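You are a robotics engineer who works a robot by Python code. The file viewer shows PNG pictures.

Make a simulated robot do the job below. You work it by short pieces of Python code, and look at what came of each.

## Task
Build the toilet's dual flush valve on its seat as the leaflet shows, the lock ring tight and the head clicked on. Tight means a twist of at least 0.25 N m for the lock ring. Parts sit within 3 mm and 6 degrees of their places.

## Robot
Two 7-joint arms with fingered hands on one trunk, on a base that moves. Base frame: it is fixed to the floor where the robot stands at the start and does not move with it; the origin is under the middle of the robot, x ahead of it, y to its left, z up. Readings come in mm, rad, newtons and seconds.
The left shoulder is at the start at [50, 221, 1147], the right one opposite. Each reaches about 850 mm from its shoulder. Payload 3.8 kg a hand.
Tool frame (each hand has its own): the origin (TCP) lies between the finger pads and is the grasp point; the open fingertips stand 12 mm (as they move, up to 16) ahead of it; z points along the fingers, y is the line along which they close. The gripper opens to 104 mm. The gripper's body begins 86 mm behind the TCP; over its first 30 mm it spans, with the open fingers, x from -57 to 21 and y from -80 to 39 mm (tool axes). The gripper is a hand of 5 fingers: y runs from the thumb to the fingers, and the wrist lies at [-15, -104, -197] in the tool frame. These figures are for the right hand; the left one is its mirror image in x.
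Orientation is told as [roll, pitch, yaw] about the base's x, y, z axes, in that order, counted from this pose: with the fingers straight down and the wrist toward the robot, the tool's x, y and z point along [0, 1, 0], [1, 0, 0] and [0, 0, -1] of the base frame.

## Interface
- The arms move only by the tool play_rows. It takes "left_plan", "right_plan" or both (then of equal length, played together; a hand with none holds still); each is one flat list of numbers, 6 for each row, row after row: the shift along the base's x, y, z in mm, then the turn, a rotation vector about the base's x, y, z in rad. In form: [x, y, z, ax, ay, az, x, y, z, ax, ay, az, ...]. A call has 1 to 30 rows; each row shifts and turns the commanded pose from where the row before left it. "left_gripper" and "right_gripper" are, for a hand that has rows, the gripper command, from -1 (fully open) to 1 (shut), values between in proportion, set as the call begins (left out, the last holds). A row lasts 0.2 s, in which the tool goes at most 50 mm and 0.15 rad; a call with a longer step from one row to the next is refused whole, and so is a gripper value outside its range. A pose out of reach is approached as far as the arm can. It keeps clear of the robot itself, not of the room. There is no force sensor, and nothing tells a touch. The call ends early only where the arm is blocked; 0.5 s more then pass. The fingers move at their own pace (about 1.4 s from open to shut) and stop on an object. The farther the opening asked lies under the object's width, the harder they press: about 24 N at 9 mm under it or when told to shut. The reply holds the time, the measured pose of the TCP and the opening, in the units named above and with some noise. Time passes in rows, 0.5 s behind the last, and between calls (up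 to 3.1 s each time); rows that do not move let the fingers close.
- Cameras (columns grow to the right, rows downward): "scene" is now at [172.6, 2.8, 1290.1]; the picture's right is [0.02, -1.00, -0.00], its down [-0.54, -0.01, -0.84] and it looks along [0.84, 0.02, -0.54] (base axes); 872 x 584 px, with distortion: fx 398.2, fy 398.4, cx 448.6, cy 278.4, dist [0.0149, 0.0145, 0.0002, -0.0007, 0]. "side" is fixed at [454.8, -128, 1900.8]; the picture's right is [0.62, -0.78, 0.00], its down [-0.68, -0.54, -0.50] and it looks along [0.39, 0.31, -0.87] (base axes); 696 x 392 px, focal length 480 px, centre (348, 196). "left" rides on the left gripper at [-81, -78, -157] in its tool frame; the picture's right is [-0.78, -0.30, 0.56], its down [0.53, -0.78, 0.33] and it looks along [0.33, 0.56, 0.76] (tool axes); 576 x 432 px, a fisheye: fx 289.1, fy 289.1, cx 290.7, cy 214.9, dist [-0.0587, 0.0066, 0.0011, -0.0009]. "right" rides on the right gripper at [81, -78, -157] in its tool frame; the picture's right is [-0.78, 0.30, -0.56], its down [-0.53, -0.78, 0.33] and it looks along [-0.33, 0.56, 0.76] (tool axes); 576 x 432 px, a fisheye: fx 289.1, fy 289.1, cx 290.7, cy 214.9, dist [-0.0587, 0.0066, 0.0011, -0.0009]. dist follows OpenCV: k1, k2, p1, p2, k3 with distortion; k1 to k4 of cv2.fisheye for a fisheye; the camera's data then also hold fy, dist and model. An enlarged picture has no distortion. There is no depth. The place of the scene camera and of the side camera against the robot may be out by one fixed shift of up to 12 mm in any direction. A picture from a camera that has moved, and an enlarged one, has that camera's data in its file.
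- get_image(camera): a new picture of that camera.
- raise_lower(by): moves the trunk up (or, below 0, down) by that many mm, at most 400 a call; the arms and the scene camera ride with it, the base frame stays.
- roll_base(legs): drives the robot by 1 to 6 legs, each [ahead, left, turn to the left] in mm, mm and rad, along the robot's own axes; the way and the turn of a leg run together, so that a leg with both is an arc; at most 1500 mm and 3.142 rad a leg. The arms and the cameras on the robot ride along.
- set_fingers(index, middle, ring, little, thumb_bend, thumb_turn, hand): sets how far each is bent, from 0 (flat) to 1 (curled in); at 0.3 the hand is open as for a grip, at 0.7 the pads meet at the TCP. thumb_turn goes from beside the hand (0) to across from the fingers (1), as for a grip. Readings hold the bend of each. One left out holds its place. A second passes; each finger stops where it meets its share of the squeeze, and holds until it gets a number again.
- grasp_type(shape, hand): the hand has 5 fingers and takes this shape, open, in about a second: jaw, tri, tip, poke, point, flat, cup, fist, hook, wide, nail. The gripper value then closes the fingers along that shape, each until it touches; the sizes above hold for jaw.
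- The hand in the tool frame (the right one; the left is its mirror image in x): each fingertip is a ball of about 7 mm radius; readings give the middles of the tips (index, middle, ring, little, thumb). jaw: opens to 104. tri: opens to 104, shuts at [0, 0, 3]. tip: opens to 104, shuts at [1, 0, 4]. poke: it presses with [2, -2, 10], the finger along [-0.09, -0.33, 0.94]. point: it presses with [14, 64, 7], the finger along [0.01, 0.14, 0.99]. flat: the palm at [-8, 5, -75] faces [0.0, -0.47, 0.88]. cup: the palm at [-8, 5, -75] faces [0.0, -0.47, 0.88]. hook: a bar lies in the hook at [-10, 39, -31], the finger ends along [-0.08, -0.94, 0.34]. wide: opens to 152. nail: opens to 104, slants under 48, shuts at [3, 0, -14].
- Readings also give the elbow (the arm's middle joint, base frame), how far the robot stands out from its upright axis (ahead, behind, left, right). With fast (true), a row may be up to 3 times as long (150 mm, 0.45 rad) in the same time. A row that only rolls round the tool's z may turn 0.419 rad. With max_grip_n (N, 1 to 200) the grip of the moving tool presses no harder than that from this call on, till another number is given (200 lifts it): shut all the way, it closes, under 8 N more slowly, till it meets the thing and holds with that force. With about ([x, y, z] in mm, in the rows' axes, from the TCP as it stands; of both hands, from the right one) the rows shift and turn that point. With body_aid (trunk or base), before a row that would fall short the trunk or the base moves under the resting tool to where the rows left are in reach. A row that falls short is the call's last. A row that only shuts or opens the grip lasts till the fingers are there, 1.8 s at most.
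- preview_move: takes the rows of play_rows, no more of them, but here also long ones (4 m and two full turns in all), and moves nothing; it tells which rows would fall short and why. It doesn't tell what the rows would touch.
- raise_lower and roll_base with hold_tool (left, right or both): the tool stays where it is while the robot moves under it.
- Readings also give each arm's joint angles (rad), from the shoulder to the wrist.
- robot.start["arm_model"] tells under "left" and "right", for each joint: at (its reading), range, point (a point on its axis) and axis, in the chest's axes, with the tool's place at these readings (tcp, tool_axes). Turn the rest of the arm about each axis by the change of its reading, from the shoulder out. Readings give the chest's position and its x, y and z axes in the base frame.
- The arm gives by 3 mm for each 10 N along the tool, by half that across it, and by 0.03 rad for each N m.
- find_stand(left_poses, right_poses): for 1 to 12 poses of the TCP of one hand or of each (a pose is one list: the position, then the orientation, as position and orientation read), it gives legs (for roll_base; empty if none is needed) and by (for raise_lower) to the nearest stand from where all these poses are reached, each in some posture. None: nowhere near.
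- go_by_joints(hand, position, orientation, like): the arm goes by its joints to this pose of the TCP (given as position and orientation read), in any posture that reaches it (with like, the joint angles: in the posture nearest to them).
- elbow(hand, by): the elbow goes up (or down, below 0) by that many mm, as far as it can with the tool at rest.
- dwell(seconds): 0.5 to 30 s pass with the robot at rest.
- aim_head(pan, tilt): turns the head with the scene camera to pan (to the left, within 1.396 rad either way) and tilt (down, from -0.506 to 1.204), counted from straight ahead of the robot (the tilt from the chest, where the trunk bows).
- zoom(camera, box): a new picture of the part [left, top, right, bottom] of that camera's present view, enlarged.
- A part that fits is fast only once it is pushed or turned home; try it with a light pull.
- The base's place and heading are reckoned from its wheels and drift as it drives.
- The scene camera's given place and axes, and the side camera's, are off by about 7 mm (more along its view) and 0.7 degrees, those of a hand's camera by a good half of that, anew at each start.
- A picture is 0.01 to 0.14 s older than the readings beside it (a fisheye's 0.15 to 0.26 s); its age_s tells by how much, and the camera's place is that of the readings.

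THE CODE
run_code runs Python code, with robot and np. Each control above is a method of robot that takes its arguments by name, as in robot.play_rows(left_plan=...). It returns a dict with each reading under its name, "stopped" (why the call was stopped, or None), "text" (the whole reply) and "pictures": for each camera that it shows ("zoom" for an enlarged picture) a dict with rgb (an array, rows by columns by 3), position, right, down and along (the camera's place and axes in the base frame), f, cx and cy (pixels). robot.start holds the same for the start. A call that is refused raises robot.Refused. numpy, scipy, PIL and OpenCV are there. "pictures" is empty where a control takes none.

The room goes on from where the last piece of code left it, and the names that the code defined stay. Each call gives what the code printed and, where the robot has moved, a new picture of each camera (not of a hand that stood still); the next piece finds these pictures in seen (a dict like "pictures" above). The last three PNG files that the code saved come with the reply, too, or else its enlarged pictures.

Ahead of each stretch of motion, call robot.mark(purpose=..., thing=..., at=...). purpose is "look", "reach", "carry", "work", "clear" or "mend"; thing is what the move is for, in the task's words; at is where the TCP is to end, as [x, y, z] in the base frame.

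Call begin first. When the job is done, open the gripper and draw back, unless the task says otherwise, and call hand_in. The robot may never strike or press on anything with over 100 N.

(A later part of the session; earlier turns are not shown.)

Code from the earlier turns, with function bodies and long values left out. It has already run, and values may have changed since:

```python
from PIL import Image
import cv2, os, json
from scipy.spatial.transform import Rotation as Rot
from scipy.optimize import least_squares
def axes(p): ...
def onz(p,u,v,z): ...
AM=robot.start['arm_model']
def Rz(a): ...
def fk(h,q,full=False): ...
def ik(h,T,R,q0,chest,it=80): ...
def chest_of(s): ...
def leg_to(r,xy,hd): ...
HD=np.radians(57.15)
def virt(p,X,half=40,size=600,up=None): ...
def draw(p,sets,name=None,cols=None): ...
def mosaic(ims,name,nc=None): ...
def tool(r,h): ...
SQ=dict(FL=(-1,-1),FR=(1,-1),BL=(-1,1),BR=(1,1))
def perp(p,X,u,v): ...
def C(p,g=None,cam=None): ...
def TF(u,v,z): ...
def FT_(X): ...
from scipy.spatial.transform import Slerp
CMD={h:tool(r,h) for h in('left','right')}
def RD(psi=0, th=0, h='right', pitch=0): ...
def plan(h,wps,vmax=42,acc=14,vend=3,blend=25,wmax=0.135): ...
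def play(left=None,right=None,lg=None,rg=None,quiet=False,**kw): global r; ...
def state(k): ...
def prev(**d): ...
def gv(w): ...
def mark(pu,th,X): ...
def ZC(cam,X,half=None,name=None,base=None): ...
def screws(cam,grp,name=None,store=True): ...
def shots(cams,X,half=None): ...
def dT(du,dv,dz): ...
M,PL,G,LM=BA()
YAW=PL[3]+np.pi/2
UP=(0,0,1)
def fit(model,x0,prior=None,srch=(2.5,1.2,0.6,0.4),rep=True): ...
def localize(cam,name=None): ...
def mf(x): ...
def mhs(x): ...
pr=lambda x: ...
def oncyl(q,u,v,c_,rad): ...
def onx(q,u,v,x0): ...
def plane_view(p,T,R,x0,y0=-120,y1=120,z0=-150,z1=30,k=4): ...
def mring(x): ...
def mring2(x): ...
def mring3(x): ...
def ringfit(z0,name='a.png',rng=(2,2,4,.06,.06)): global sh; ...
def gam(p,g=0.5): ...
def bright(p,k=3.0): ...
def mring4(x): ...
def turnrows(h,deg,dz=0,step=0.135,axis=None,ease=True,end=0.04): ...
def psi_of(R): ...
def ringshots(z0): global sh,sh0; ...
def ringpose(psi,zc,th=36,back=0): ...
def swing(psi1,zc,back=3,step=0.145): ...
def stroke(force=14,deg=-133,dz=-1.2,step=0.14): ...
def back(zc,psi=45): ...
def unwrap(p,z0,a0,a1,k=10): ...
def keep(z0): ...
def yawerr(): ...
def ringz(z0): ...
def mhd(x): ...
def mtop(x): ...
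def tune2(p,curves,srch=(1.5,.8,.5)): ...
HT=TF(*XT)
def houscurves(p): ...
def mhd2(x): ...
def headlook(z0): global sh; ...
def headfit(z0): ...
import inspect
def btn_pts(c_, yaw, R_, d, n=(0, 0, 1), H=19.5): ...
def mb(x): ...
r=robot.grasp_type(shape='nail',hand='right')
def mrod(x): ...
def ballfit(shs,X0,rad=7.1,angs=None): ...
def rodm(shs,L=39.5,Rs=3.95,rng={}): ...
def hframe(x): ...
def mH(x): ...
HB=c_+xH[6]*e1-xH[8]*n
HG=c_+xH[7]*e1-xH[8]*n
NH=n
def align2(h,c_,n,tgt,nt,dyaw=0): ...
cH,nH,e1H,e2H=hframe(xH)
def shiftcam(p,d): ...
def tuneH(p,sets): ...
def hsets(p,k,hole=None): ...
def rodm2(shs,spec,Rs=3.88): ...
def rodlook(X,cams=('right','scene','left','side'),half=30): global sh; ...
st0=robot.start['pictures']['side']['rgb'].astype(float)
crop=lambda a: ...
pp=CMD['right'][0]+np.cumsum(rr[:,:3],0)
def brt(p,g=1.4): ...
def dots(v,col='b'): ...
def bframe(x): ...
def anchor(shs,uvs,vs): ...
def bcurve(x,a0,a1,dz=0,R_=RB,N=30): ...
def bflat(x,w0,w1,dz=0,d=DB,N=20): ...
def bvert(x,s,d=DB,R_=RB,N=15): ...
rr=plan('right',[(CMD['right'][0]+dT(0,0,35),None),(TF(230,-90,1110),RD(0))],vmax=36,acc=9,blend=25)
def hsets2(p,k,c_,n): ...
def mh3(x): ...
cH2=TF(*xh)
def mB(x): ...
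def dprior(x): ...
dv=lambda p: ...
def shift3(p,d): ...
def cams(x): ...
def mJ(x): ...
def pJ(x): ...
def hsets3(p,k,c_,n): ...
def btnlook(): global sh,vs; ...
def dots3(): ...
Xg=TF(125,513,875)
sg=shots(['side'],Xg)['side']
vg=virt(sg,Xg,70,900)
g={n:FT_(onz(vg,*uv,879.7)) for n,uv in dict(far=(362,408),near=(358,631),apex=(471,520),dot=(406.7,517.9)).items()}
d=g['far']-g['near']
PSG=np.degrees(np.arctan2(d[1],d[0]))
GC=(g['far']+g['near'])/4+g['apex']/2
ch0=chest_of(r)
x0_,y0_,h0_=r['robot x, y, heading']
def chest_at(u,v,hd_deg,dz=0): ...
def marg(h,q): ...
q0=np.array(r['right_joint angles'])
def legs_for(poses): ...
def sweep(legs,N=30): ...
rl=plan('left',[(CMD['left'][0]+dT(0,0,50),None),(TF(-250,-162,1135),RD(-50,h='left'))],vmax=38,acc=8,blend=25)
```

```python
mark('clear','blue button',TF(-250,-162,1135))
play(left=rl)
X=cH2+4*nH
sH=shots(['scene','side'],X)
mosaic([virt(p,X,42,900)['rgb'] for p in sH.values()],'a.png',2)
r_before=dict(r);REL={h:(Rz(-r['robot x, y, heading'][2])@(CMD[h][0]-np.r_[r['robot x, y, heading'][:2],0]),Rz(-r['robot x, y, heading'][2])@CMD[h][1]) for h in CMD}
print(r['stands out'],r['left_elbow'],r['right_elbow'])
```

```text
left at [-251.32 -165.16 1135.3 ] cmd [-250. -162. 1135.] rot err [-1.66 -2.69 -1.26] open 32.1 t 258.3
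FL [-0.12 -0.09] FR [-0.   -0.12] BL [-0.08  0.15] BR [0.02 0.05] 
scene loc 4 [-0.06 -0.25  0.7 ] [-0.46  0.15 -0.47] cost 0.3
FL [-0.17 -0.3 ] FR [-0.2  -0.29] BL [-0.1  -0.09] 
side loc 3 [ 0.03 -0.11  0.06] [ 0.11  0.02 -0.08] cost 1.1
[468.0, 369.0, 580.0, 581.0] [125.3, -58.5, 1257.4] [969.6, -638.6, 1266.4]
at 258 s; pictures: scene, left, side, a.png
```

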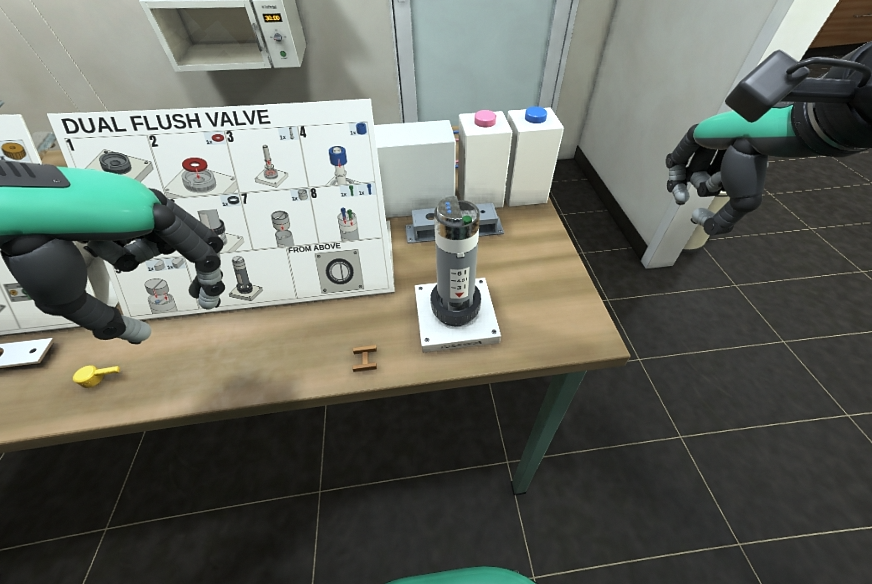

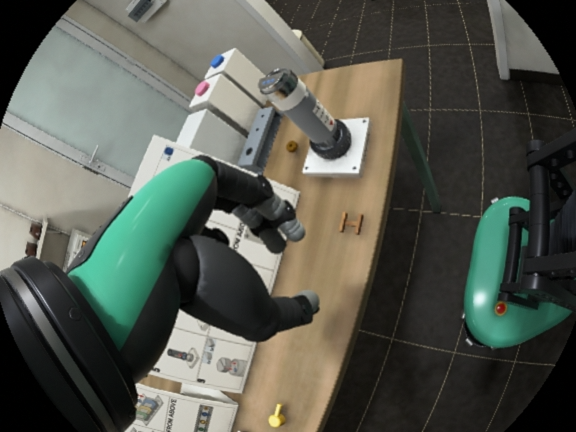

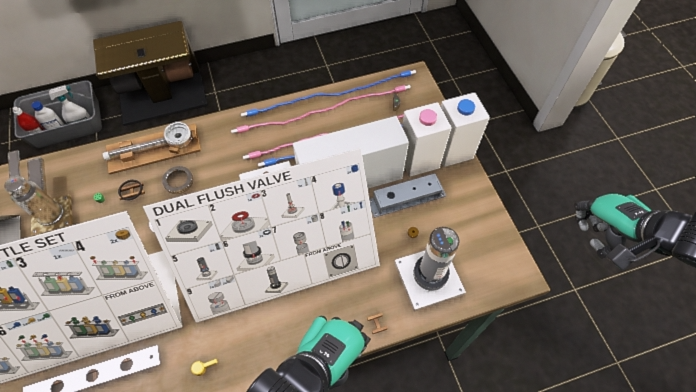

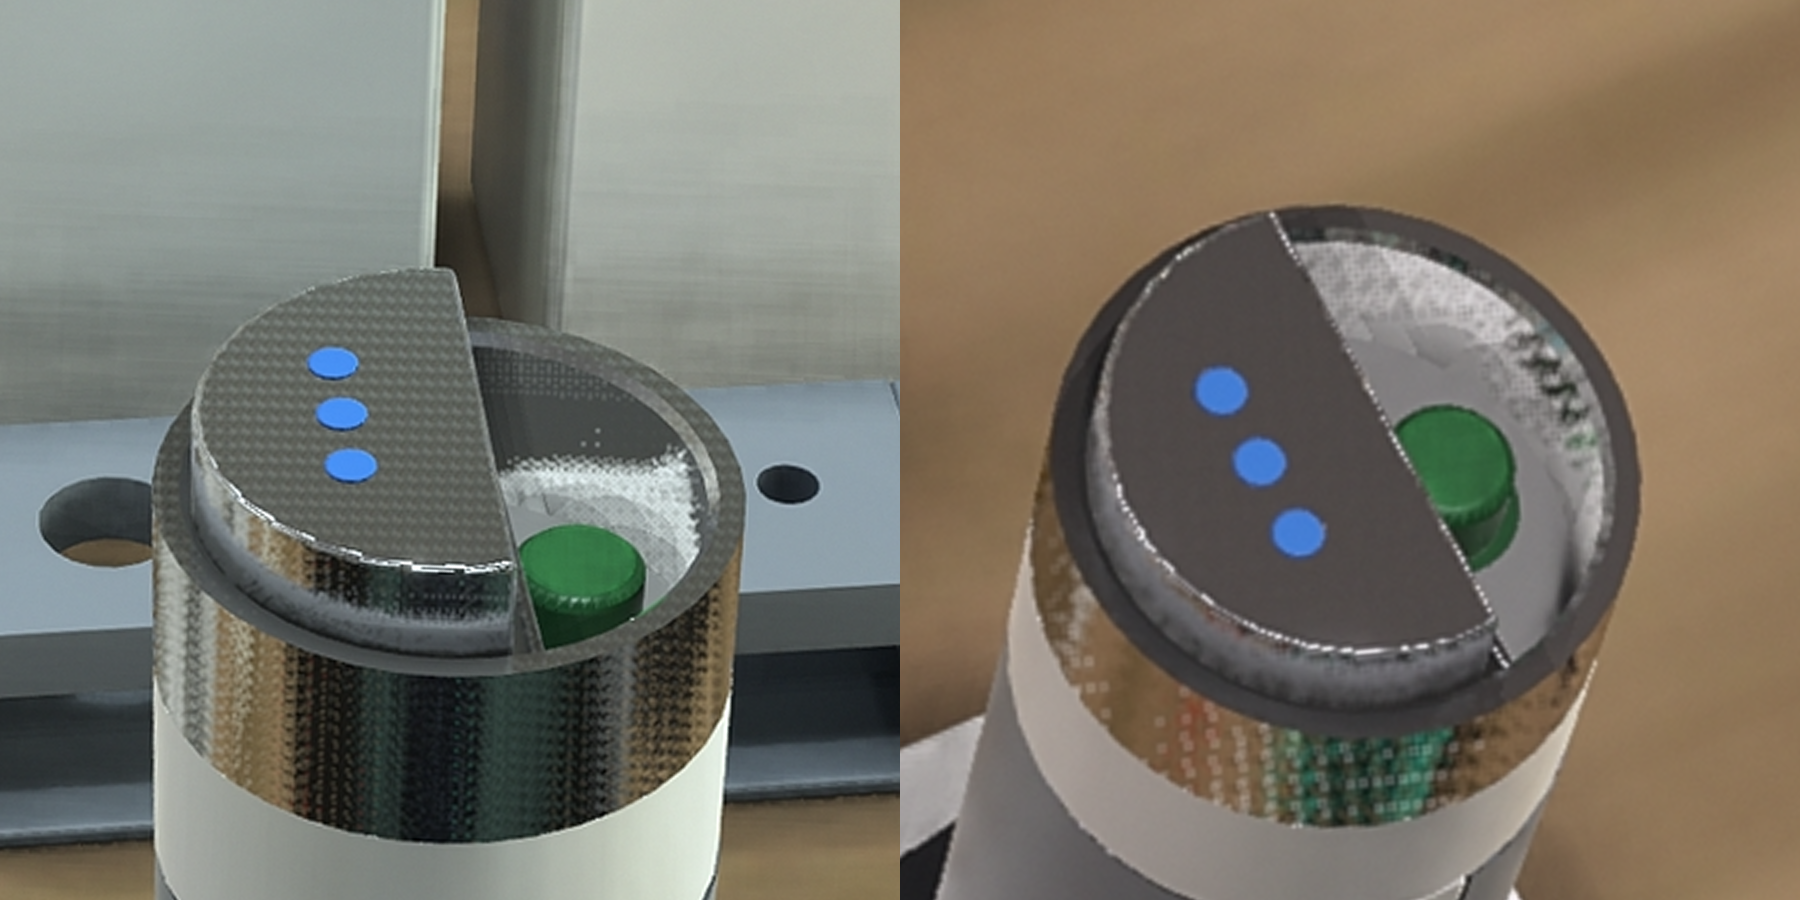

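```python
mid=(g['far']+g['near'])/2;ea=np.array([np.sin(np.radians(PSG)),-np.cos(np.radians(PSG)),0]);print(mid,ea)
PG=mid+0.8*ea
q0=np.array(r['right_joint angles'])
def path_ik(st_,th):
    c=chest_at(*st_);B=TF(st_[0],st_[1],0);h=PL[3]+np.radians(st_[2])
    P0,R0_=B+Rz(h)@REL['right'][0],Rz(h)@REL['right'][1]
    W=[(P0,R0_),(TF(PG[0],PG[1],1000),RD(PSG+90,th)),(TF(PG[0],PG[1],879),RD(PSG+90,th)),(TF(PG[0],PG[1]-20,1110),RD(PSG+90,th)),(TF(7,0,1115),RD(181,th)),(TF(7,0,1088),RD(181,th))]
    q=q0;o=[]
    for (p0,r0),(p1,r1) in zip(W,W[1:]):
        sl_=Slerp([0,1],Rot.from_matrix([r0,r1]));mm=9;ee=0
        for t in np.linspace(0,1,5)[1:]:
            q,e=ik('right',p0+t*(p1-p0),sl_(t).as_matrix(),q,c,it=30);mm=min(mm,marg('right',q));ee=max(ee,e)
        o.append((round(ee),round(float(mm),2),round(float(q[3]),2)))
    return o
for st_ in[(620,80,175),(620,130,175),(620,130,185),(620,180,190),(620,30,170),(590,100,180)]:
    for th in(0,-20,-30): print(st_,th,path_ik(st_,th))
```

```text
[104.84 499.75 879.7 ] [ 0.94 -0.35  0.  ]
(620, 80, 175) 0 [(0, 0.41, 0.96), (0, 0.55, 0.7), (0, 0.41, 1.06), (36, 0.09, 0.17), (35, 0.09, 0.17)]
(620, 80, 175) -20 [(0, 0.34, 1.4), (0, 0.94, 1.22), (0, 0.65, 1.48), (0, 0.38, 0.84), (0, 0.39, 0.85)]
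(620, 80, 175) -30 [(0, 0.31, 1.56), (0, 0.98, 1.37), (0, 0.78, 1.65), (0, 0.49, 1.1), (0, 0.5, 1.11)]
(620, 130, 175) 0 [(0, 0.39, 1.15), (0, 0.63, 0.94), (0, 0.47, 1.22), (77, 0.02, 0.07), (80, 0.02, 0.07)]
(620, 130, 175) -20 [(0, 0.32, 1.54), (0, 1.0, 1.37), (0, 0.71, 1.61), (0, 0.2, 0.61), (0, 0.2, 0.63)]
(620, 130, 175) -30 [(0, 0.28, 1.69), (0, 0.86, 1.5), (0, 0.75, 1.76), (0, 0.35, 0.95), (0, 0.35, 0.96)]
(620, 130, 185) 0 [(0, 0.35, 1.35), (0, 0.75, 1.17), (0, 0.48, 1.42), (20, 0.3, 0.44), (19, 0.3, 0.44)]
(620, 130, 185) -20 [(0, 0.29, 1.69), (0, 0.85, 1.53), (0, 0.76, 1.76), (0, 0.53, 1.0), (0, 0.54, 1.01)]
(620, 130, 185) -30 [(0, 0.25, 1.83), (0, 0.72, 1.64), (0, 0.61, 1.9), (0, 0.56, 1.22), (0, 0.62, 1.22)]
(620, 180, 190) 0 [(0, 0.31, 1.55), (0, 0.81, 1.39), (0, 0.55, 1.61), (20, 0.27, 0.35), (20, 0.26, 0.35)]
(620, 180, 190) -20 [(0, 0.25, 1.86), (0, 0.68, 1.7), (0, 0.59, 1.92), (0, 0.52, 0.96), (0, 0.53, 0.98)]
(620, 180, 190) -30 [(0, 0.22, 1.99), (0, 0.56, 1.8), (0, 0.46, 2.06), (0, 0.46, 1.18), (0, 0.61, 1.19)]
(620, 30, 170) 0 [(0, 0.31, 0.35), (28, 0.05, 0.09), (1966, 0.02, 0.05), (1557, 0.02, 0.05), (1487, 0.02, 0.05)]
(620, 30, 170) -20 [(0, 0.38, 1.13), (0, 0.79, 0.9), (0, 0.59, 1.23), (0, 0.36, 0.79), (0, 0.37, 0.81)]
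(620, 30, 170) -30 [(0, 0.34, 1.31), (0, 0.96, 1.1), (0, 0.71, 1.42), (0, 0.48, 1.08), (0, 0.49, 1.09)]
(590, 100, 180) 0 [(0, 0.36, 1.32), (0, 0.69, 1.14), (0, 0.46, 1.4), (0, 0.28, 0.48), (0, 0.28, 0.52)]
(590, 100, 180) -20 [(0, 0.29, 1.67), (0, 0.85, 1.5), (0, 0.73, 1.74), (0, 0.56, 1.16), (0, 0.57, 1.17)]
(590, 100, 180) -30 [(0, 0.26, 1.8), (0, 0.74, 1.62), (0, 0.63, 1.88), (0, 0.55, 1.35), (0, 0.64, 1.36)]
at 258 s; pictures: none, as the robot has not moved
```

```python
L=legs_for([(505,-425,130),(622,110,183)]);S_=sweep(L);print(np.round(L,3).tolist())
dt=np.hypot(np.maximum(S_[:,0]-250,0),np.maximum(-112-S_[:,1],0))
print('min to table',dt.min(),'leg',np.hypot(S_[:,0]-195,S_[:,1]+70).min(),'jamb',np.hypot(S_[:,0]-1055,S_[:,1]+525).min(),'umax',S_[:,0].max())
assert dt.min()>360 and S_[:,0].max()<680
mark('reach','green button',TF(PG[0],PG[1],880))
r=robot.roll_base(legs=L);print(r['stopped'],r['text'][:1600])
```

```text
[[-129.595, -582.442, 0.717], [109.912, -556.926, 0.925]]
min to table 372.018435399998 leg 441.717367710052 jamb 522.9842251085884 umax 640.6756289849486
None clock: 265.8
left_position: [1043.7, -266.1, 1136.5]
left_orientation: [-0.001, -0.002, 1.792]
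left_opening: 32.1
left_shape: tri
left_bend: [0.57, 0.57, 0.95, 0.96, 0.58, 1.0]
left_fingertips: [[-9.2, 23.5, 3.9], [7.8, 24.3, 4.5], [24.9, -7.3, -55.5], [36.3, -8.0, -61.7], [0.1, -25.4, 2.8]]
left_joint angles: [0.768, 1.52, -0.431, 2.475, 1.717, -1.138, 0.108]
left_elbow: [1119.4, -683.8, 1260.0]
right_position: [1197.0, 195.8, 1111.8]
right_orientation: [0.0, 0.001, 2.668]
right_opening: 18.9
right_shape: nail
right_bend: [0.72, 0.93, 0.95, 0.96, 0.5, 1.0]
right_fingertips: [[2.9, 15.8, -13.5], [-7.9, -4.3, -48.1], [-25.1, -7.1, -54.7], [-35.7, -8.3, -61.7], [3.3, -16.5, -14.2]]
right_joint angles: [1.487, 1.595, -1.279, 2.323, 1.255, -1.208, 0.768]
right_elbow: [1620.5, 208.0, 1269.4]
trunk travel left (down, up): [-334.0, 123.0]
robot x, y, heading: [1411.8, -260.7, 2.646]
stands out: [468.0, 355.0, 581.0, 580.0]
chest position: [1429.6, -272.2, 1263.2]
chest axes: [[-0.8787, 0.4756, -0.0408], [-0.476, -0.8795, -0.0008], [-0.0363, 0.0187, 0.9992]]
head pan, tilt: [-0.119, 0.799]
cut short: leg 2
at 266 s; pictures: scene, right, left, side
```

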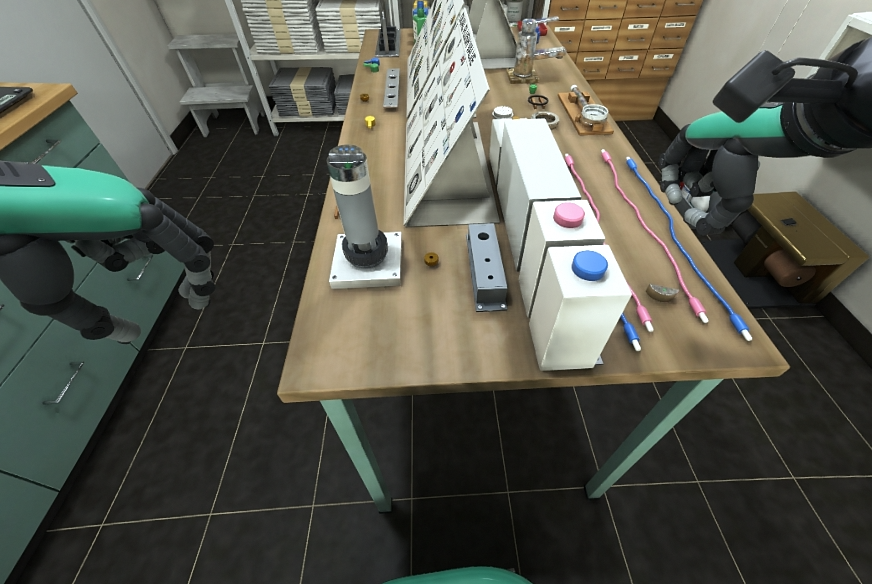

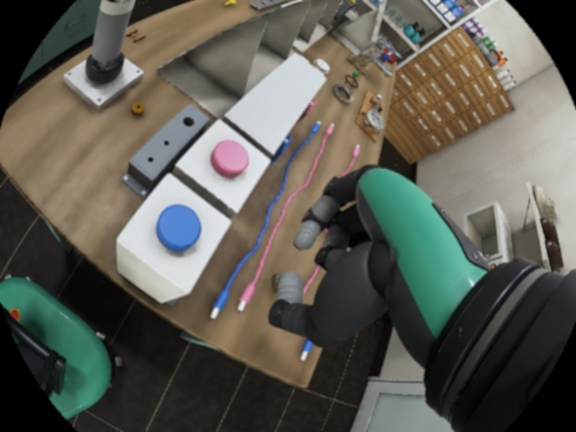

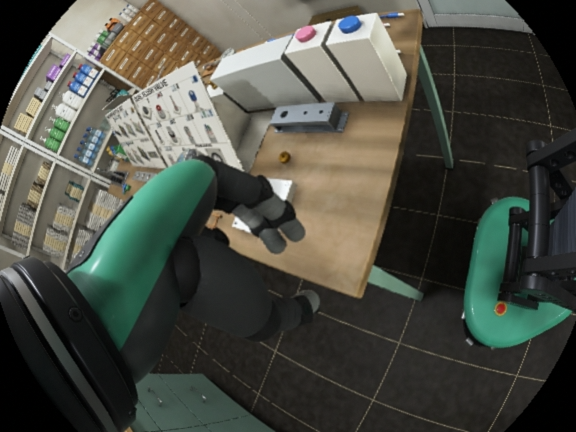

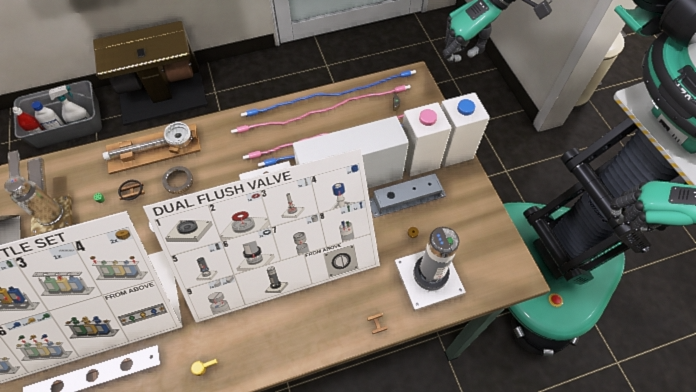

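```python
print(r['text'][1500:]);print({k:v for k,v in r.items() if k not in('text','pictures') and not k.startswith(('left','right'))})
x_,y_,h_=r['robot x, y, heading'];print(FT_([x_,y_,0]),np.degrees(h_-PL[3]))
for h in CMD:
    CMD[h]=(np.r_[x_,y_,0]+Rz(h_)@REL[h][0],Rz(h_)@REL[h][1]);state(h)
ims=[];P_={}
for n,X_,hf in[('plate',TF(0,0,881),85),('btn',TF(112,498,878),50),('top',TF(0,0,1078),50)]:
    p=C(ZC('scene',X_));P_[n]=p;v=virt(p,X_,hf,660)
    ims.append(draw(v,[np.array([LM[k] for k in SQ]),np.array([TF(*g['dot']),TF(*g['far']),TF(*g['near'])]),np.array([TF(-10.4,8.5,1082.3),TF(-10.5,-7.3,1082.5)])]))
mosaic(ims,'a.png',3)
```

```text
{'stopped': None, 'clock': 265.8, 'trunk travel left (down, up)': [-334.0, 123.0], 'robot x, y, heading': [1411.8, -260.7, 2.646], 'stands out': [468.0, 355.0, 581.0, 580.0], 'chest position': [1429.6, -272.2, 1263.2], 'chest axes': [[-0.8787, 0.4756, -0.0408], [-0.476, -0.8795, -0.0008], [-0.0363, 0.0187, 0.9992]], 'head pan, tilt': [-0.119, 0.799], 'cut short': 'leg 2'}
[607.72  95.75   0.  ] 183.9121113166936
left at [ 299.49 -105.55 1136.5 ] cmd [ 290.95 -107.87 1135.  ] rot err [ 2.12  0.71 -0.26] open 32.1 t 265.8
right at [ 182.19  366.78 1111.8 ] cmd [ 177.42  364.03 1110.  ] rot err [ 0.09 -1.    3.08] open 18.9 t 265.8
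at 266 s; pictures: a.png
```

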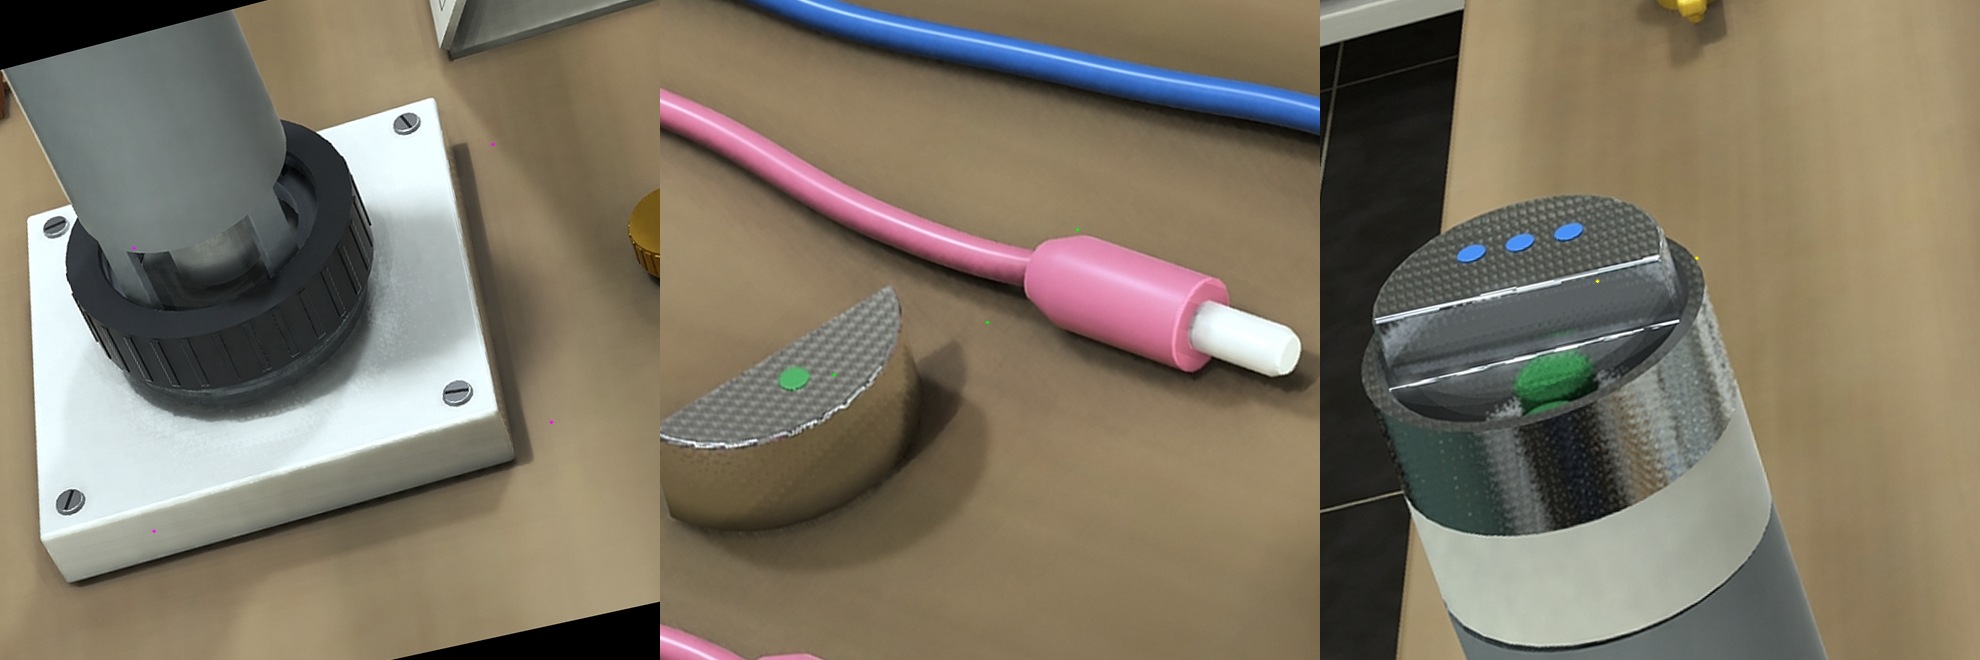

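```python
vv={n:virt(P_[n],X_,hf,660) for n,X_,hf in[('plate',TF(0,0,881),85),('btn',TF(112,498,878),50),('top',TF(0,0,1078),50)]}
gd=dots(vv['btn'],'g');bd=dots(vv['top']);print(gd,bd)
obs=[(vv['plate'],LM['FL'],(55,226),1),(vv['plate'],LM['BL'],(407,123),1),(vv['plate'],LM['BR'],(457,392),1),(vv['plate'],LM['FR'],(70,500),1),
     (vv['btn'],TF(*g['dot']),gd[0][0],.5)]
bd=sorted([b[0] for b in bd],key=lambda a:a[0])
obs+=[(vv['top'],TF(-10.48,-7.6,1082.55),bd[0],.5),(vv['top'],TF(-10.36,8.1,1082.3),bd[2],.5)]
O_=PL[:3].copy();O_[2]=0
def Tr(x,X_): return O_+Rz(x[2])@(np.array(X_)-O_)+[x[0],x[1],0]
def res(x): return np.concatenate([perp(p,Tr(x,X_),*uv)[0]*w for p,X_,uv,w in obs])
s=least_squares(res,np.zeros(3),x_scale=[1,1,.002]);print(s.x[:2],np.degrees(s.x[2]),np.round(s.fun,2))
localize('side')
now=robot.get_image(camera='side')['pictures']['side']['rgb'].astype(float)
Image.fromarray(cv2.resize(np.clip(128+2*(now-st0),0,255).astype(np.uint8),None,fx=2,fy=2)).save('a.png')
for uv in[(541,131),(563,124),(456,0)]: print(FT_(onz(C(robot.get_image(camera='side')['pictures']['side'],cam='side'),*uv,0)))
```

```text
[(array([612.1, 355.7]), np.int32(818)), (array([133.7, 378. ]), np.int32(848))] [(array([248.3, 231.4]), np.int32(398)), (array([199.4, 242.1]), np.int32(398)), (array([150.9, 252.8]), np.int32(394))]
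[-22.56  -8.84] -5.090838599576351 [  2.46   7.02  -0.59   5.8    3.31  -4.38   1.87  -5.25  -3.62  -1.49  -1.53   1.13 -18.61  -8.18  -6.     0.65   0.7   -0.71   0.67   0.38  -0.9 ]
FL [-0.18 -0.31] FR [-0.21 -0.31] BL [-0.14 -0.1 ] 
side loc 3 [ 0.04 -0.12  0.07] [ 0.12  0.02 -0.08] cost 1.2
[1058.1   783.93    0.  ]
[1183.14  788.24    0.  ]
[1065.04 1803.3     0.  ]
at 266 s; pictures: a.png
```

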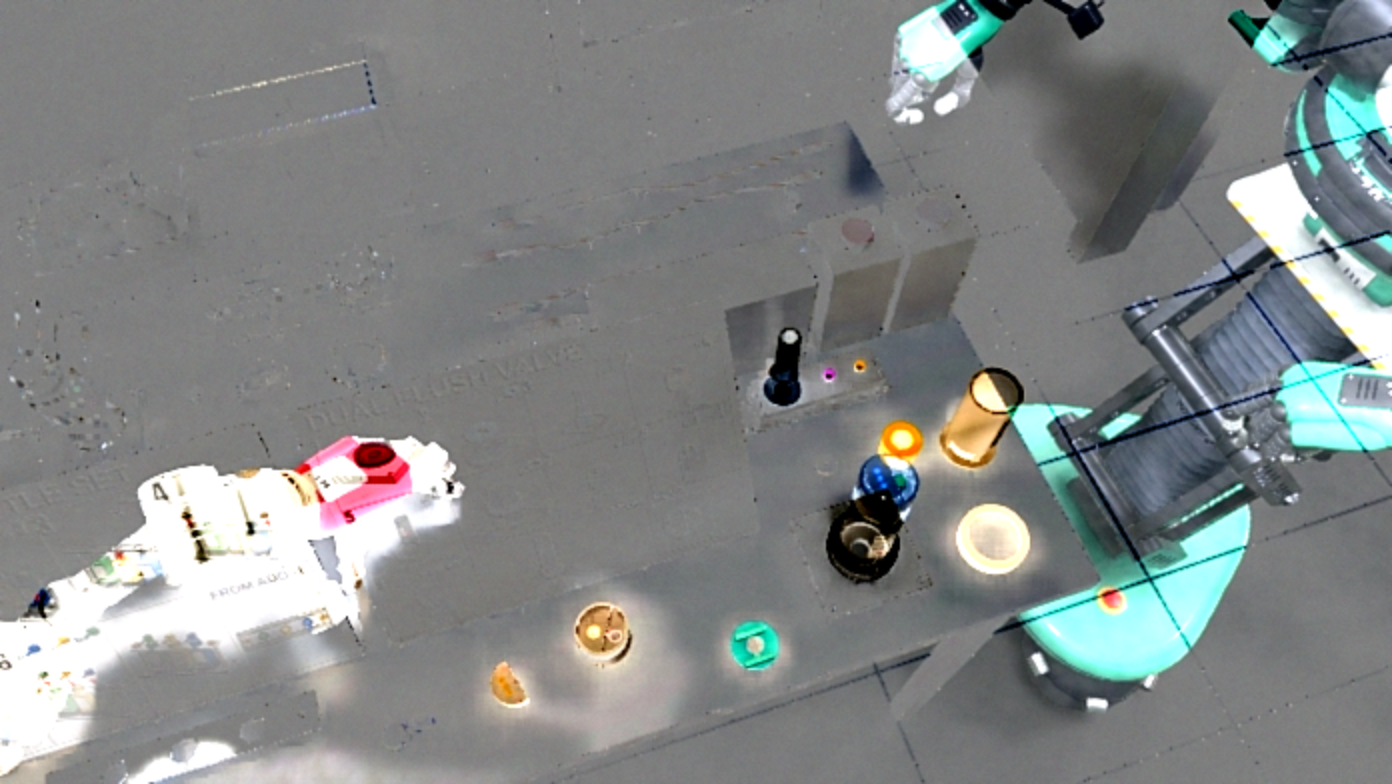

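```python
obs[4]=(vv['btn'],TF(*g['dot']),gd[1][0],.5)
s=least_squares(res,np.zeros(3),x_scale=[1,1,.002]);print(s.x[:2],np.degrees(s.x[2]),np.round(s.fun,2))
assert np.abs(s.fun).max()<1.5
xo=s.x.copy()
sp=robot.get_image(camera='side')['pictures']['side'];sp['cam']='side';q=C(sp)
newpos=Tr(xo,q['position']);newB=Rz(xo[2])@axes(q).T
A=axes(sp).T;Mnew=np.r_[np.linalg.solve(A,newpos-np.array(sp['position'])),Rot.from_matrix(np.linalg.solve(A,newB)).as_rotvec()]
OLD=dict(PL=PL.copy(),LM=dict(LM),M=dict(M),YAW=YAW,HD=HD)
print(YAW,PL[3],HD,M['side'],Mnew)
for k in LM: LM[k]=Tr(xo,LM[k])
cH2=Tr(xo,cH2);HT=Tr(xo,HT);cH=Tr(xo,cH);HB=Tr(xo,HB);HG=Tr(xo,HG)
nH,NH,e1H,e2H=[Rz(xo[2])@a for a in(nH,NH,e1H,e2H)]
PL=PL.copy();PL[:3]=Tr(xo,PL[:3]);PL[3]+=xo[2];YAW+=xo[2];HD+=xo[2];M['side']=Mnew
print(FT_(cH2),FT_(LM['FL']),psi_of(RD(0)),Rz(-PL[3])@RD(0)[:,1])
for c in('scene','side','right'): localize(c)
print('robot',FT_([x_,y_,0]))
for h in CMD: state(h)
```

```text
[-26.56  -8.8 ] 0.30326925050012865 [ 0.19  0.24 -0.14 -0.18 -0.08  0.15 -0.12  0.03  0.12  0.04 -0.03 -0.05  0.47  0.42  0.31 -0.1  -0.31 -0.   -0.22 -0.42  0.11]
1.0069244500242696 -0.563871876770627 0.9974556675147593 [-11.49   4.8    2.9   -0.    -0.01  -0.01] [-19.13  28.36 -10.59  -0.    -0.02  -0.02]
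[  -0.29   -0.64 1073.96] [-50.95 -50.95 881.19] -1.4210854715202004e-14 [0. 1. 0.]
FL [-0.32 -0.35] FR [ 0.08 -0.22] BL [-0.12 -0.01] BR [0.08 0.  ] 
scene loc 4 [-0.56 -0.41  1.16] [-0.46  0.62 -0.31] cost 1.2
FL [-0.18 -0.31] FR [-0.21 -0.31] BL [-0.14 -0.1 ] 
side loc 3 [ 0.04 -0.12  0.07] [ 0.12  0.02 -0.08] cost 1.1
FR [-0.02  4.21] 
right loc 1 [-0.44 -0.43 -0.86] [ 2.29 -3.11  0.37] cost 1.2
robot [626.07 114.07   0.  ]
left at [ 316.78  -85.59 1136.5 ] cmd [ 308.23  -87.87 1135.  ] rot err [ 2.13  0.7  -0.26] open 32.1 t 265.8
right at [ 201.99  387.35 1111.8 ] cmd [ 197.2   384.63 1110.  ] rot err [ 0.08 -1.    3.08] open 18.9 t 265.8
at 266 s; pictures: 2350_zoom.png, 2351_zoom.png, 2352_zoom.png
```

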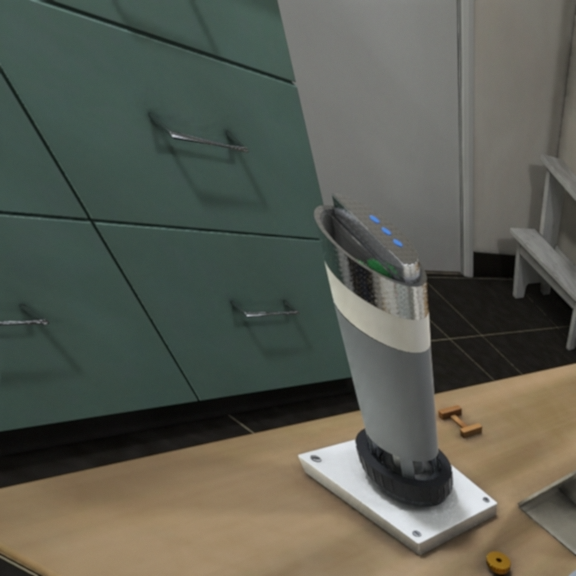

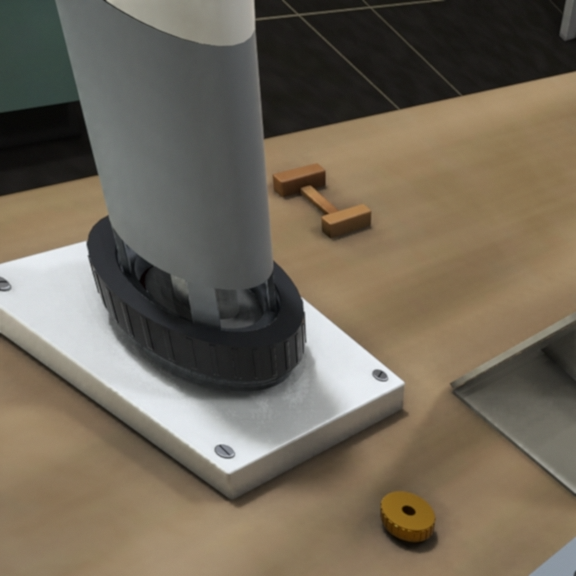

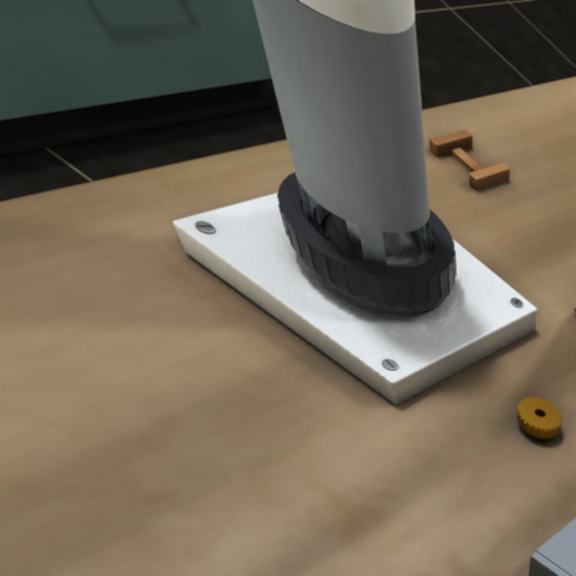

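```python
for h in CMD: CMD[h]=(tool(r,h)[0]-[0,0,1.5],CMD[h][1])
Xg=TF(112,498,872)
sg=shots(['scene','side'],Xg);vg2={k:virt(p,Xg,40,800) for k,p in sg.items()}
gd={k:max(dots(v,'g'),key=lambda d:d[1])[0] for k,v in vg2.items()};print(gd)
Y,e,sa=anchor(sg,gd,vg2);print(FT_(Y),e)
# green button: e1 points from the flat toward the apex; c_ is the circle's centre
def mG(x):
    d=x[6];R_=x[7];a=np.degrees(np.arccos(d/R_))-4;w=np.sqrt(R_**2-d**2)-2
    return [(sa['scene'],bflat(x,-w,w,.2,d)),(sa['scene'],bcurve(x,-a,a-25,x[8]-.3,R_-.2)),(sa['scene'],bcurve(x,-a,a,.4,R_)),(sa['scene'],bvert(x,-1,d,R_)),
            (sa['side'],bflat(x,-w,w,.2,d)),(sa['side'],bcurve(x,-10,a,.2,R_)),(sa['side'],bvert(x,-1,d,R_))]
yawG=np.radians(PSG-90);c0=mid-6.6*ea
xG=fit(mG,[c0[0],c0[1],879.5,yawG,0,0,6.6,23.5,19],prior=lambda x:[x[4]/.003,x[5]/.003,(x[7]-23.4)/.2],srch=(1.2,.8,.5,.4));print(xG,np.degrees(xG[3]))
c_,n,e1,e2=bframe(xG);print('dot in button',[(Y-c_)@a for a in(e1,e2,n)],'chord mid',FT_(c_+xG[6]*e1),'half',np.sqrt(xG[7]**2-xG[6]**2))
mosaic([draw(virt(p,Xg,40,800),[np.vstack([s for q,s in mG(xG) if q is p])]) for p in sa.values()],'a.png',2)
```

```text
FL [-0.32 -0.35] FR [ 0.08 -0.22] BL [-0.12 -0.01] BR [0.08 0.  ] 
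scene loc 4 [-0.57 -0.41  1.16] [-0.46  0.63 -0.32] cost 1.2
FL [-0.18 -0.31] FR [-0.21 -0.31] BL [-0.14 -0.1 ] 
side loc 3 [ 0.04 -0.12  0.07] [ 0.12  0.02 -0.08] cost 1.1
{'scene': array([369.3, 357.5]), 'side': array([406.2, 350.6])}
[111.48 496.52 880.11] [0.9, 0.9]
fit med [(0.05, 15), (0.04, 18), (0.1, 21), (0.06, 12), (0.09, 9), (0.07, 18), (0.05, 11)]
[ 99.13 501.11 879.65  -0.36  -0.     0.     5.6   23.34  18.97] -20.418541150975386
dot in button [np.float64(13.177901137953194), np.float64(0.003143169318014552), np.float64(0.44899331929818975)] chord mid [104.38 499.16 879.65] half 22.66242659665871
at 266 s; pictures: a.png
```

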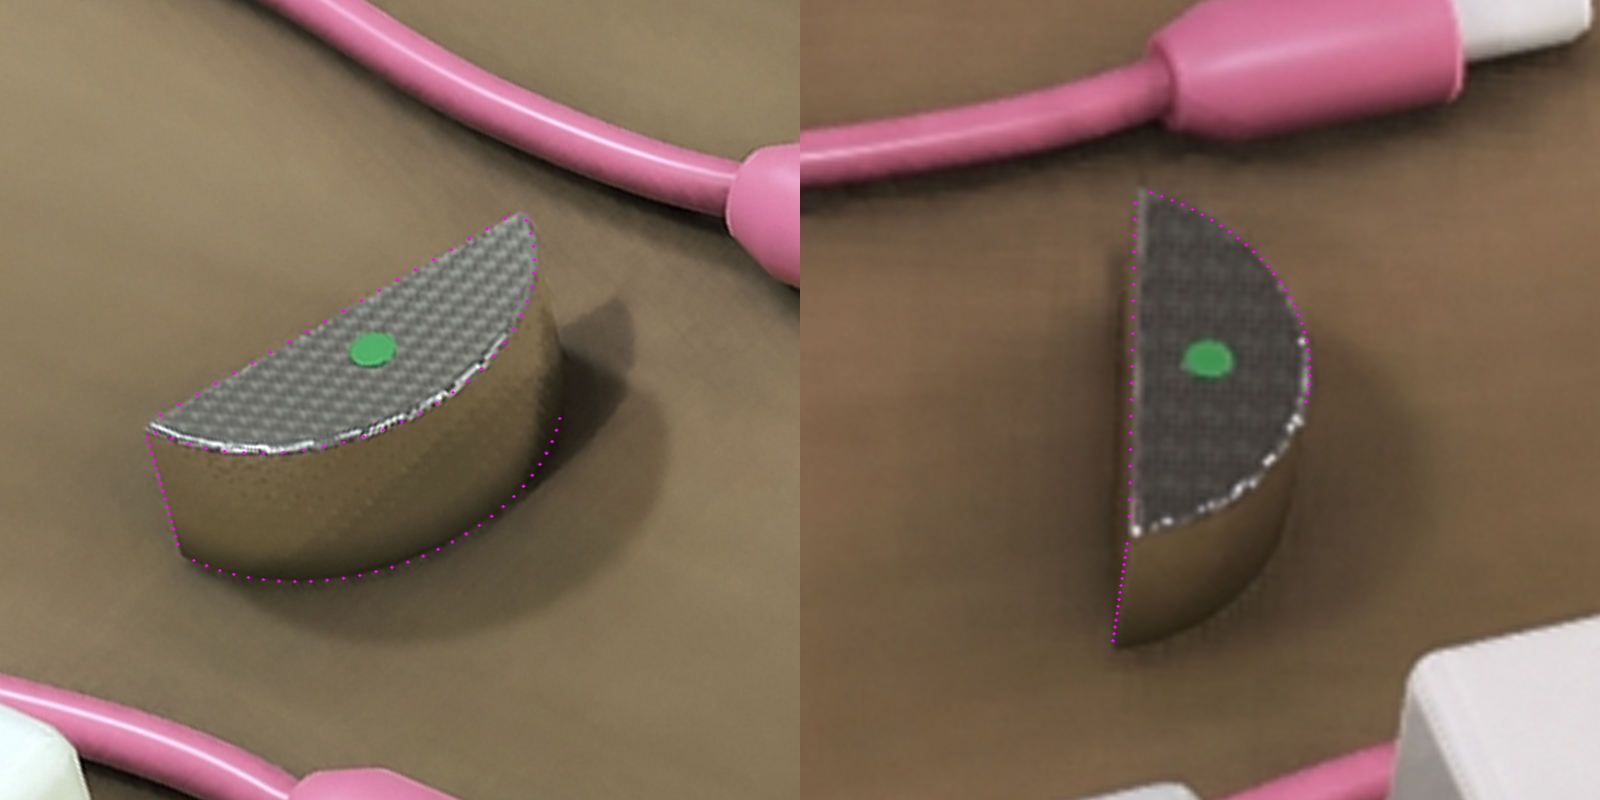

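```python
RG,DG,HGt=23.34,5.8,19.0
c_,n,e1,e2=bframe(xG);CM=c_+DG*e1
RGr=RD(np.degrees(xG[3])+180,-20);print('x axis',Rz(-PL[3])@RGr[:,0],'y',Rz(-PL[3])@RGr[:,1],'wrist',Rz(-PL[3])@RGr@[-15,-104,-197])
Bm=CM+1.3*e1-3.8*UP;Pgr=Bm-RGr@np.array([.5,0,3.5]);print(FT_(Pgr))
mark('reach','green button',Pgr)
r=robot.grasp_type(shape='tip',hand='right');print(r['right_fingertips'])
rr=plan('right',[(TF(118,492,1040),RGr),(Pgr+dT(0,0,60),None),(Pgr+dT(0,0,19),None)],vmax=38,acc=8,vend=2.5,blend=45)
print(len(rr));prev(right=rr)
pp=CMD['right'][0]+np.cumsum(rr[:,:3],0);print(np.round([FT_(p) for p in pp]).tolist())
```

```text
x axis [ 0.88 -0.33 -0.34] y [-0.35 -0.94  0.  ] wrist [ 86.22  78.88 190.25]
Traceback (most recent call last):
  File "code147", line 4, in <module>
    Bm=CM+1.3*e1-3.8*UP;Pgr=Bm-RGr@np.array([.5,0,3.5]);print(FT_(Pgr))
                 ~~~^~~
TypeError: can't multiply sequence by non-int of type 'float'
at 266 s; pictures: none, as the robot has not moved
```

```python
Bm=CM+1.3*e1-dT(0,0,3.8);Pgr=Bm-RGr@np.array([.5,0,3.5]);print(FT_(Pgr))
mark('reach','green button',Pgr)
r=robot.grasp_type(shape='tip',hand='right');print(r['right_fingertips']);state('right')
rr=plan('right',[(TF(118,492,1040),RGr),(Pgr+dT(0,0,60),None),(Pgr+dT(0,0,19),None)],vmax=38,acc=8,vend=2.5,blend=45)
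print(len(rr));prev(right=rr)
pp=CMD['right'][0]+np.cumsum(rr[:,:3],0);print(np.round([FT_(p) for p in pp]).tolist())
```

```text
[106.47 498.38 879.32]
[[0.6, 56.7, 2.1], [-8.5, -4.0, -46.6], [-25.1, -7.1, -54.7], [-35.7, -8.3, -61.7], [1.0, -56.7, 1.9]]
right at [ 203.23  387.06 1112.7 ] cmd [ 201.99  387.35 1110.3 ] rot err [ 0.25 -2.99  3.08] open 92.2 t 266.7
18
every row is in reach
right fingertips at the last pose, as now bent (base frame): [[1129.0, 305.0, 897.0], [1184.0, 336.0, 946.0], [1178.0, 348.0, 959.0], [1174.0, 355.0, 970.0], [1221.0, 375.0, 897.0]]
[[201.0, 389.0, 1109.0], [197.0, 393.0, 1106.0], [192.0, 399.0, 1102.0], [185.0, 408.0, 1096.0], [176.0, 419.0, 1089.0], [167.0, 431.0, 1081.0], [158.0, 442.0, 1074.0], [149.0, 453.0, 1066.0], [140.0, 464.0, 1059.0], [131.0, 476.0, 1051.0], [123.0, 486.0, 1040.0], [116.0, 492.0, 1018.0], [112.0, 495.0, 985.0], [108.0, 497.0, 953.0], [107.0, 498.0, 928.0], [106.0, 498.0, 911.0], [106.0, 498.0, 901.0], [106.0, 498.0, 898.0]]
at 267 s; pictures: scene, right, side
```

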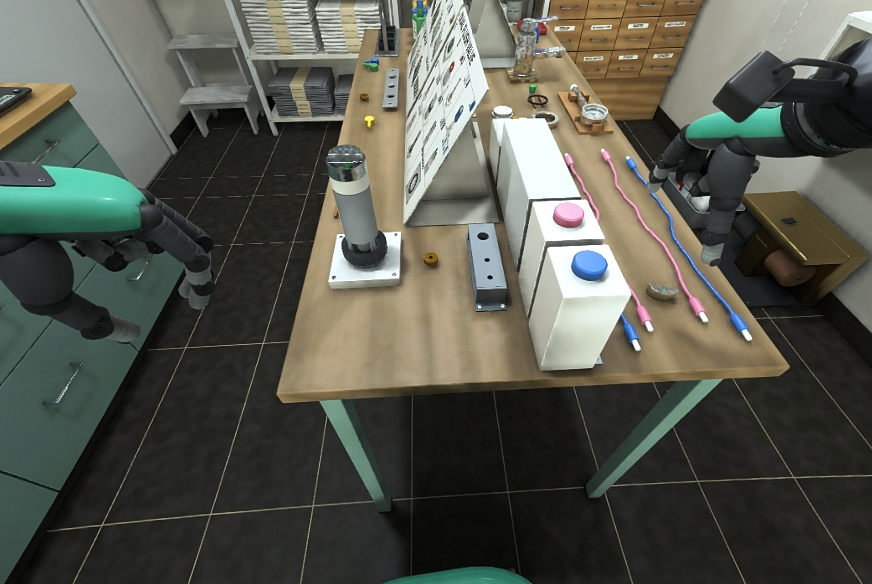

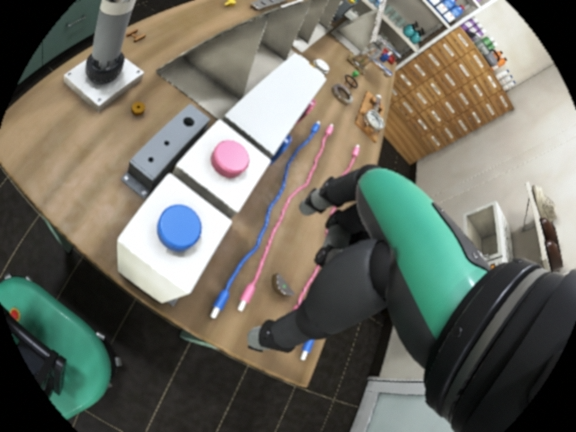

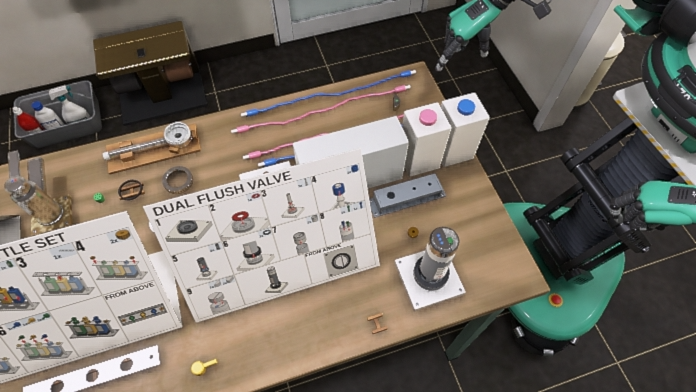

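```python
play(right=rr,rg=gv(55));print(r['right_fingertips'])
X=CM+dT(0,0,4)
def rawshots(cams,X,half):
    return {k:C(ZC(k,X,half=half.get(k))) for k in cams}
sh=rawshots(['right','scene','side'],X,{'right':85})
vs={k:virt(p,X,50,660) for k,p in sh.items()}
mosaic([brt(v,1.25)['rgb'] for v in vs.values()],'a.png',3)
for k,v in vs.items():print(k,dots(v,'g'))
```

```text
right at [107.58 496.51 900.1 ] cmd [106.47 498.38 898.32] rot err [ 1.26  0.53 -0.25] open 56.2 t 272.9
[[0.0, 35.1, 3.5], [-9.4, -3.7, -46.7], [-25.1, -7.1, -54.7], [-35.7, -8.3, -61.7], [0.2, -36.1, 2.7]]
right [(array([135.8,  73.2]), np.int32(529)), (array([154.4,  80.4]), np.int32(72)), (array([ 65.3, 113. ]), np.int32(4930)), (array([157.8, 101.6]), np.int32(64)), (array([ 63.6, 269.9]), np.int32(294)), (array([104.1, 288.2]), np.int32(853)), (array([ 84.5, 301.1]), np.int32(67)), (array([514.8, 305.9]), np.int32(104)), (array([378.5, 378.9]), np.int32(746))]
scene [(array([205.1,  59. ]), np.int32(39041)), (array([360.5, 376.2]), np.int32(604))]
side [(array([571.5,  49. ]), np.int32(18618))]
at 273 s; pictures: scene, right, side, a.png
```

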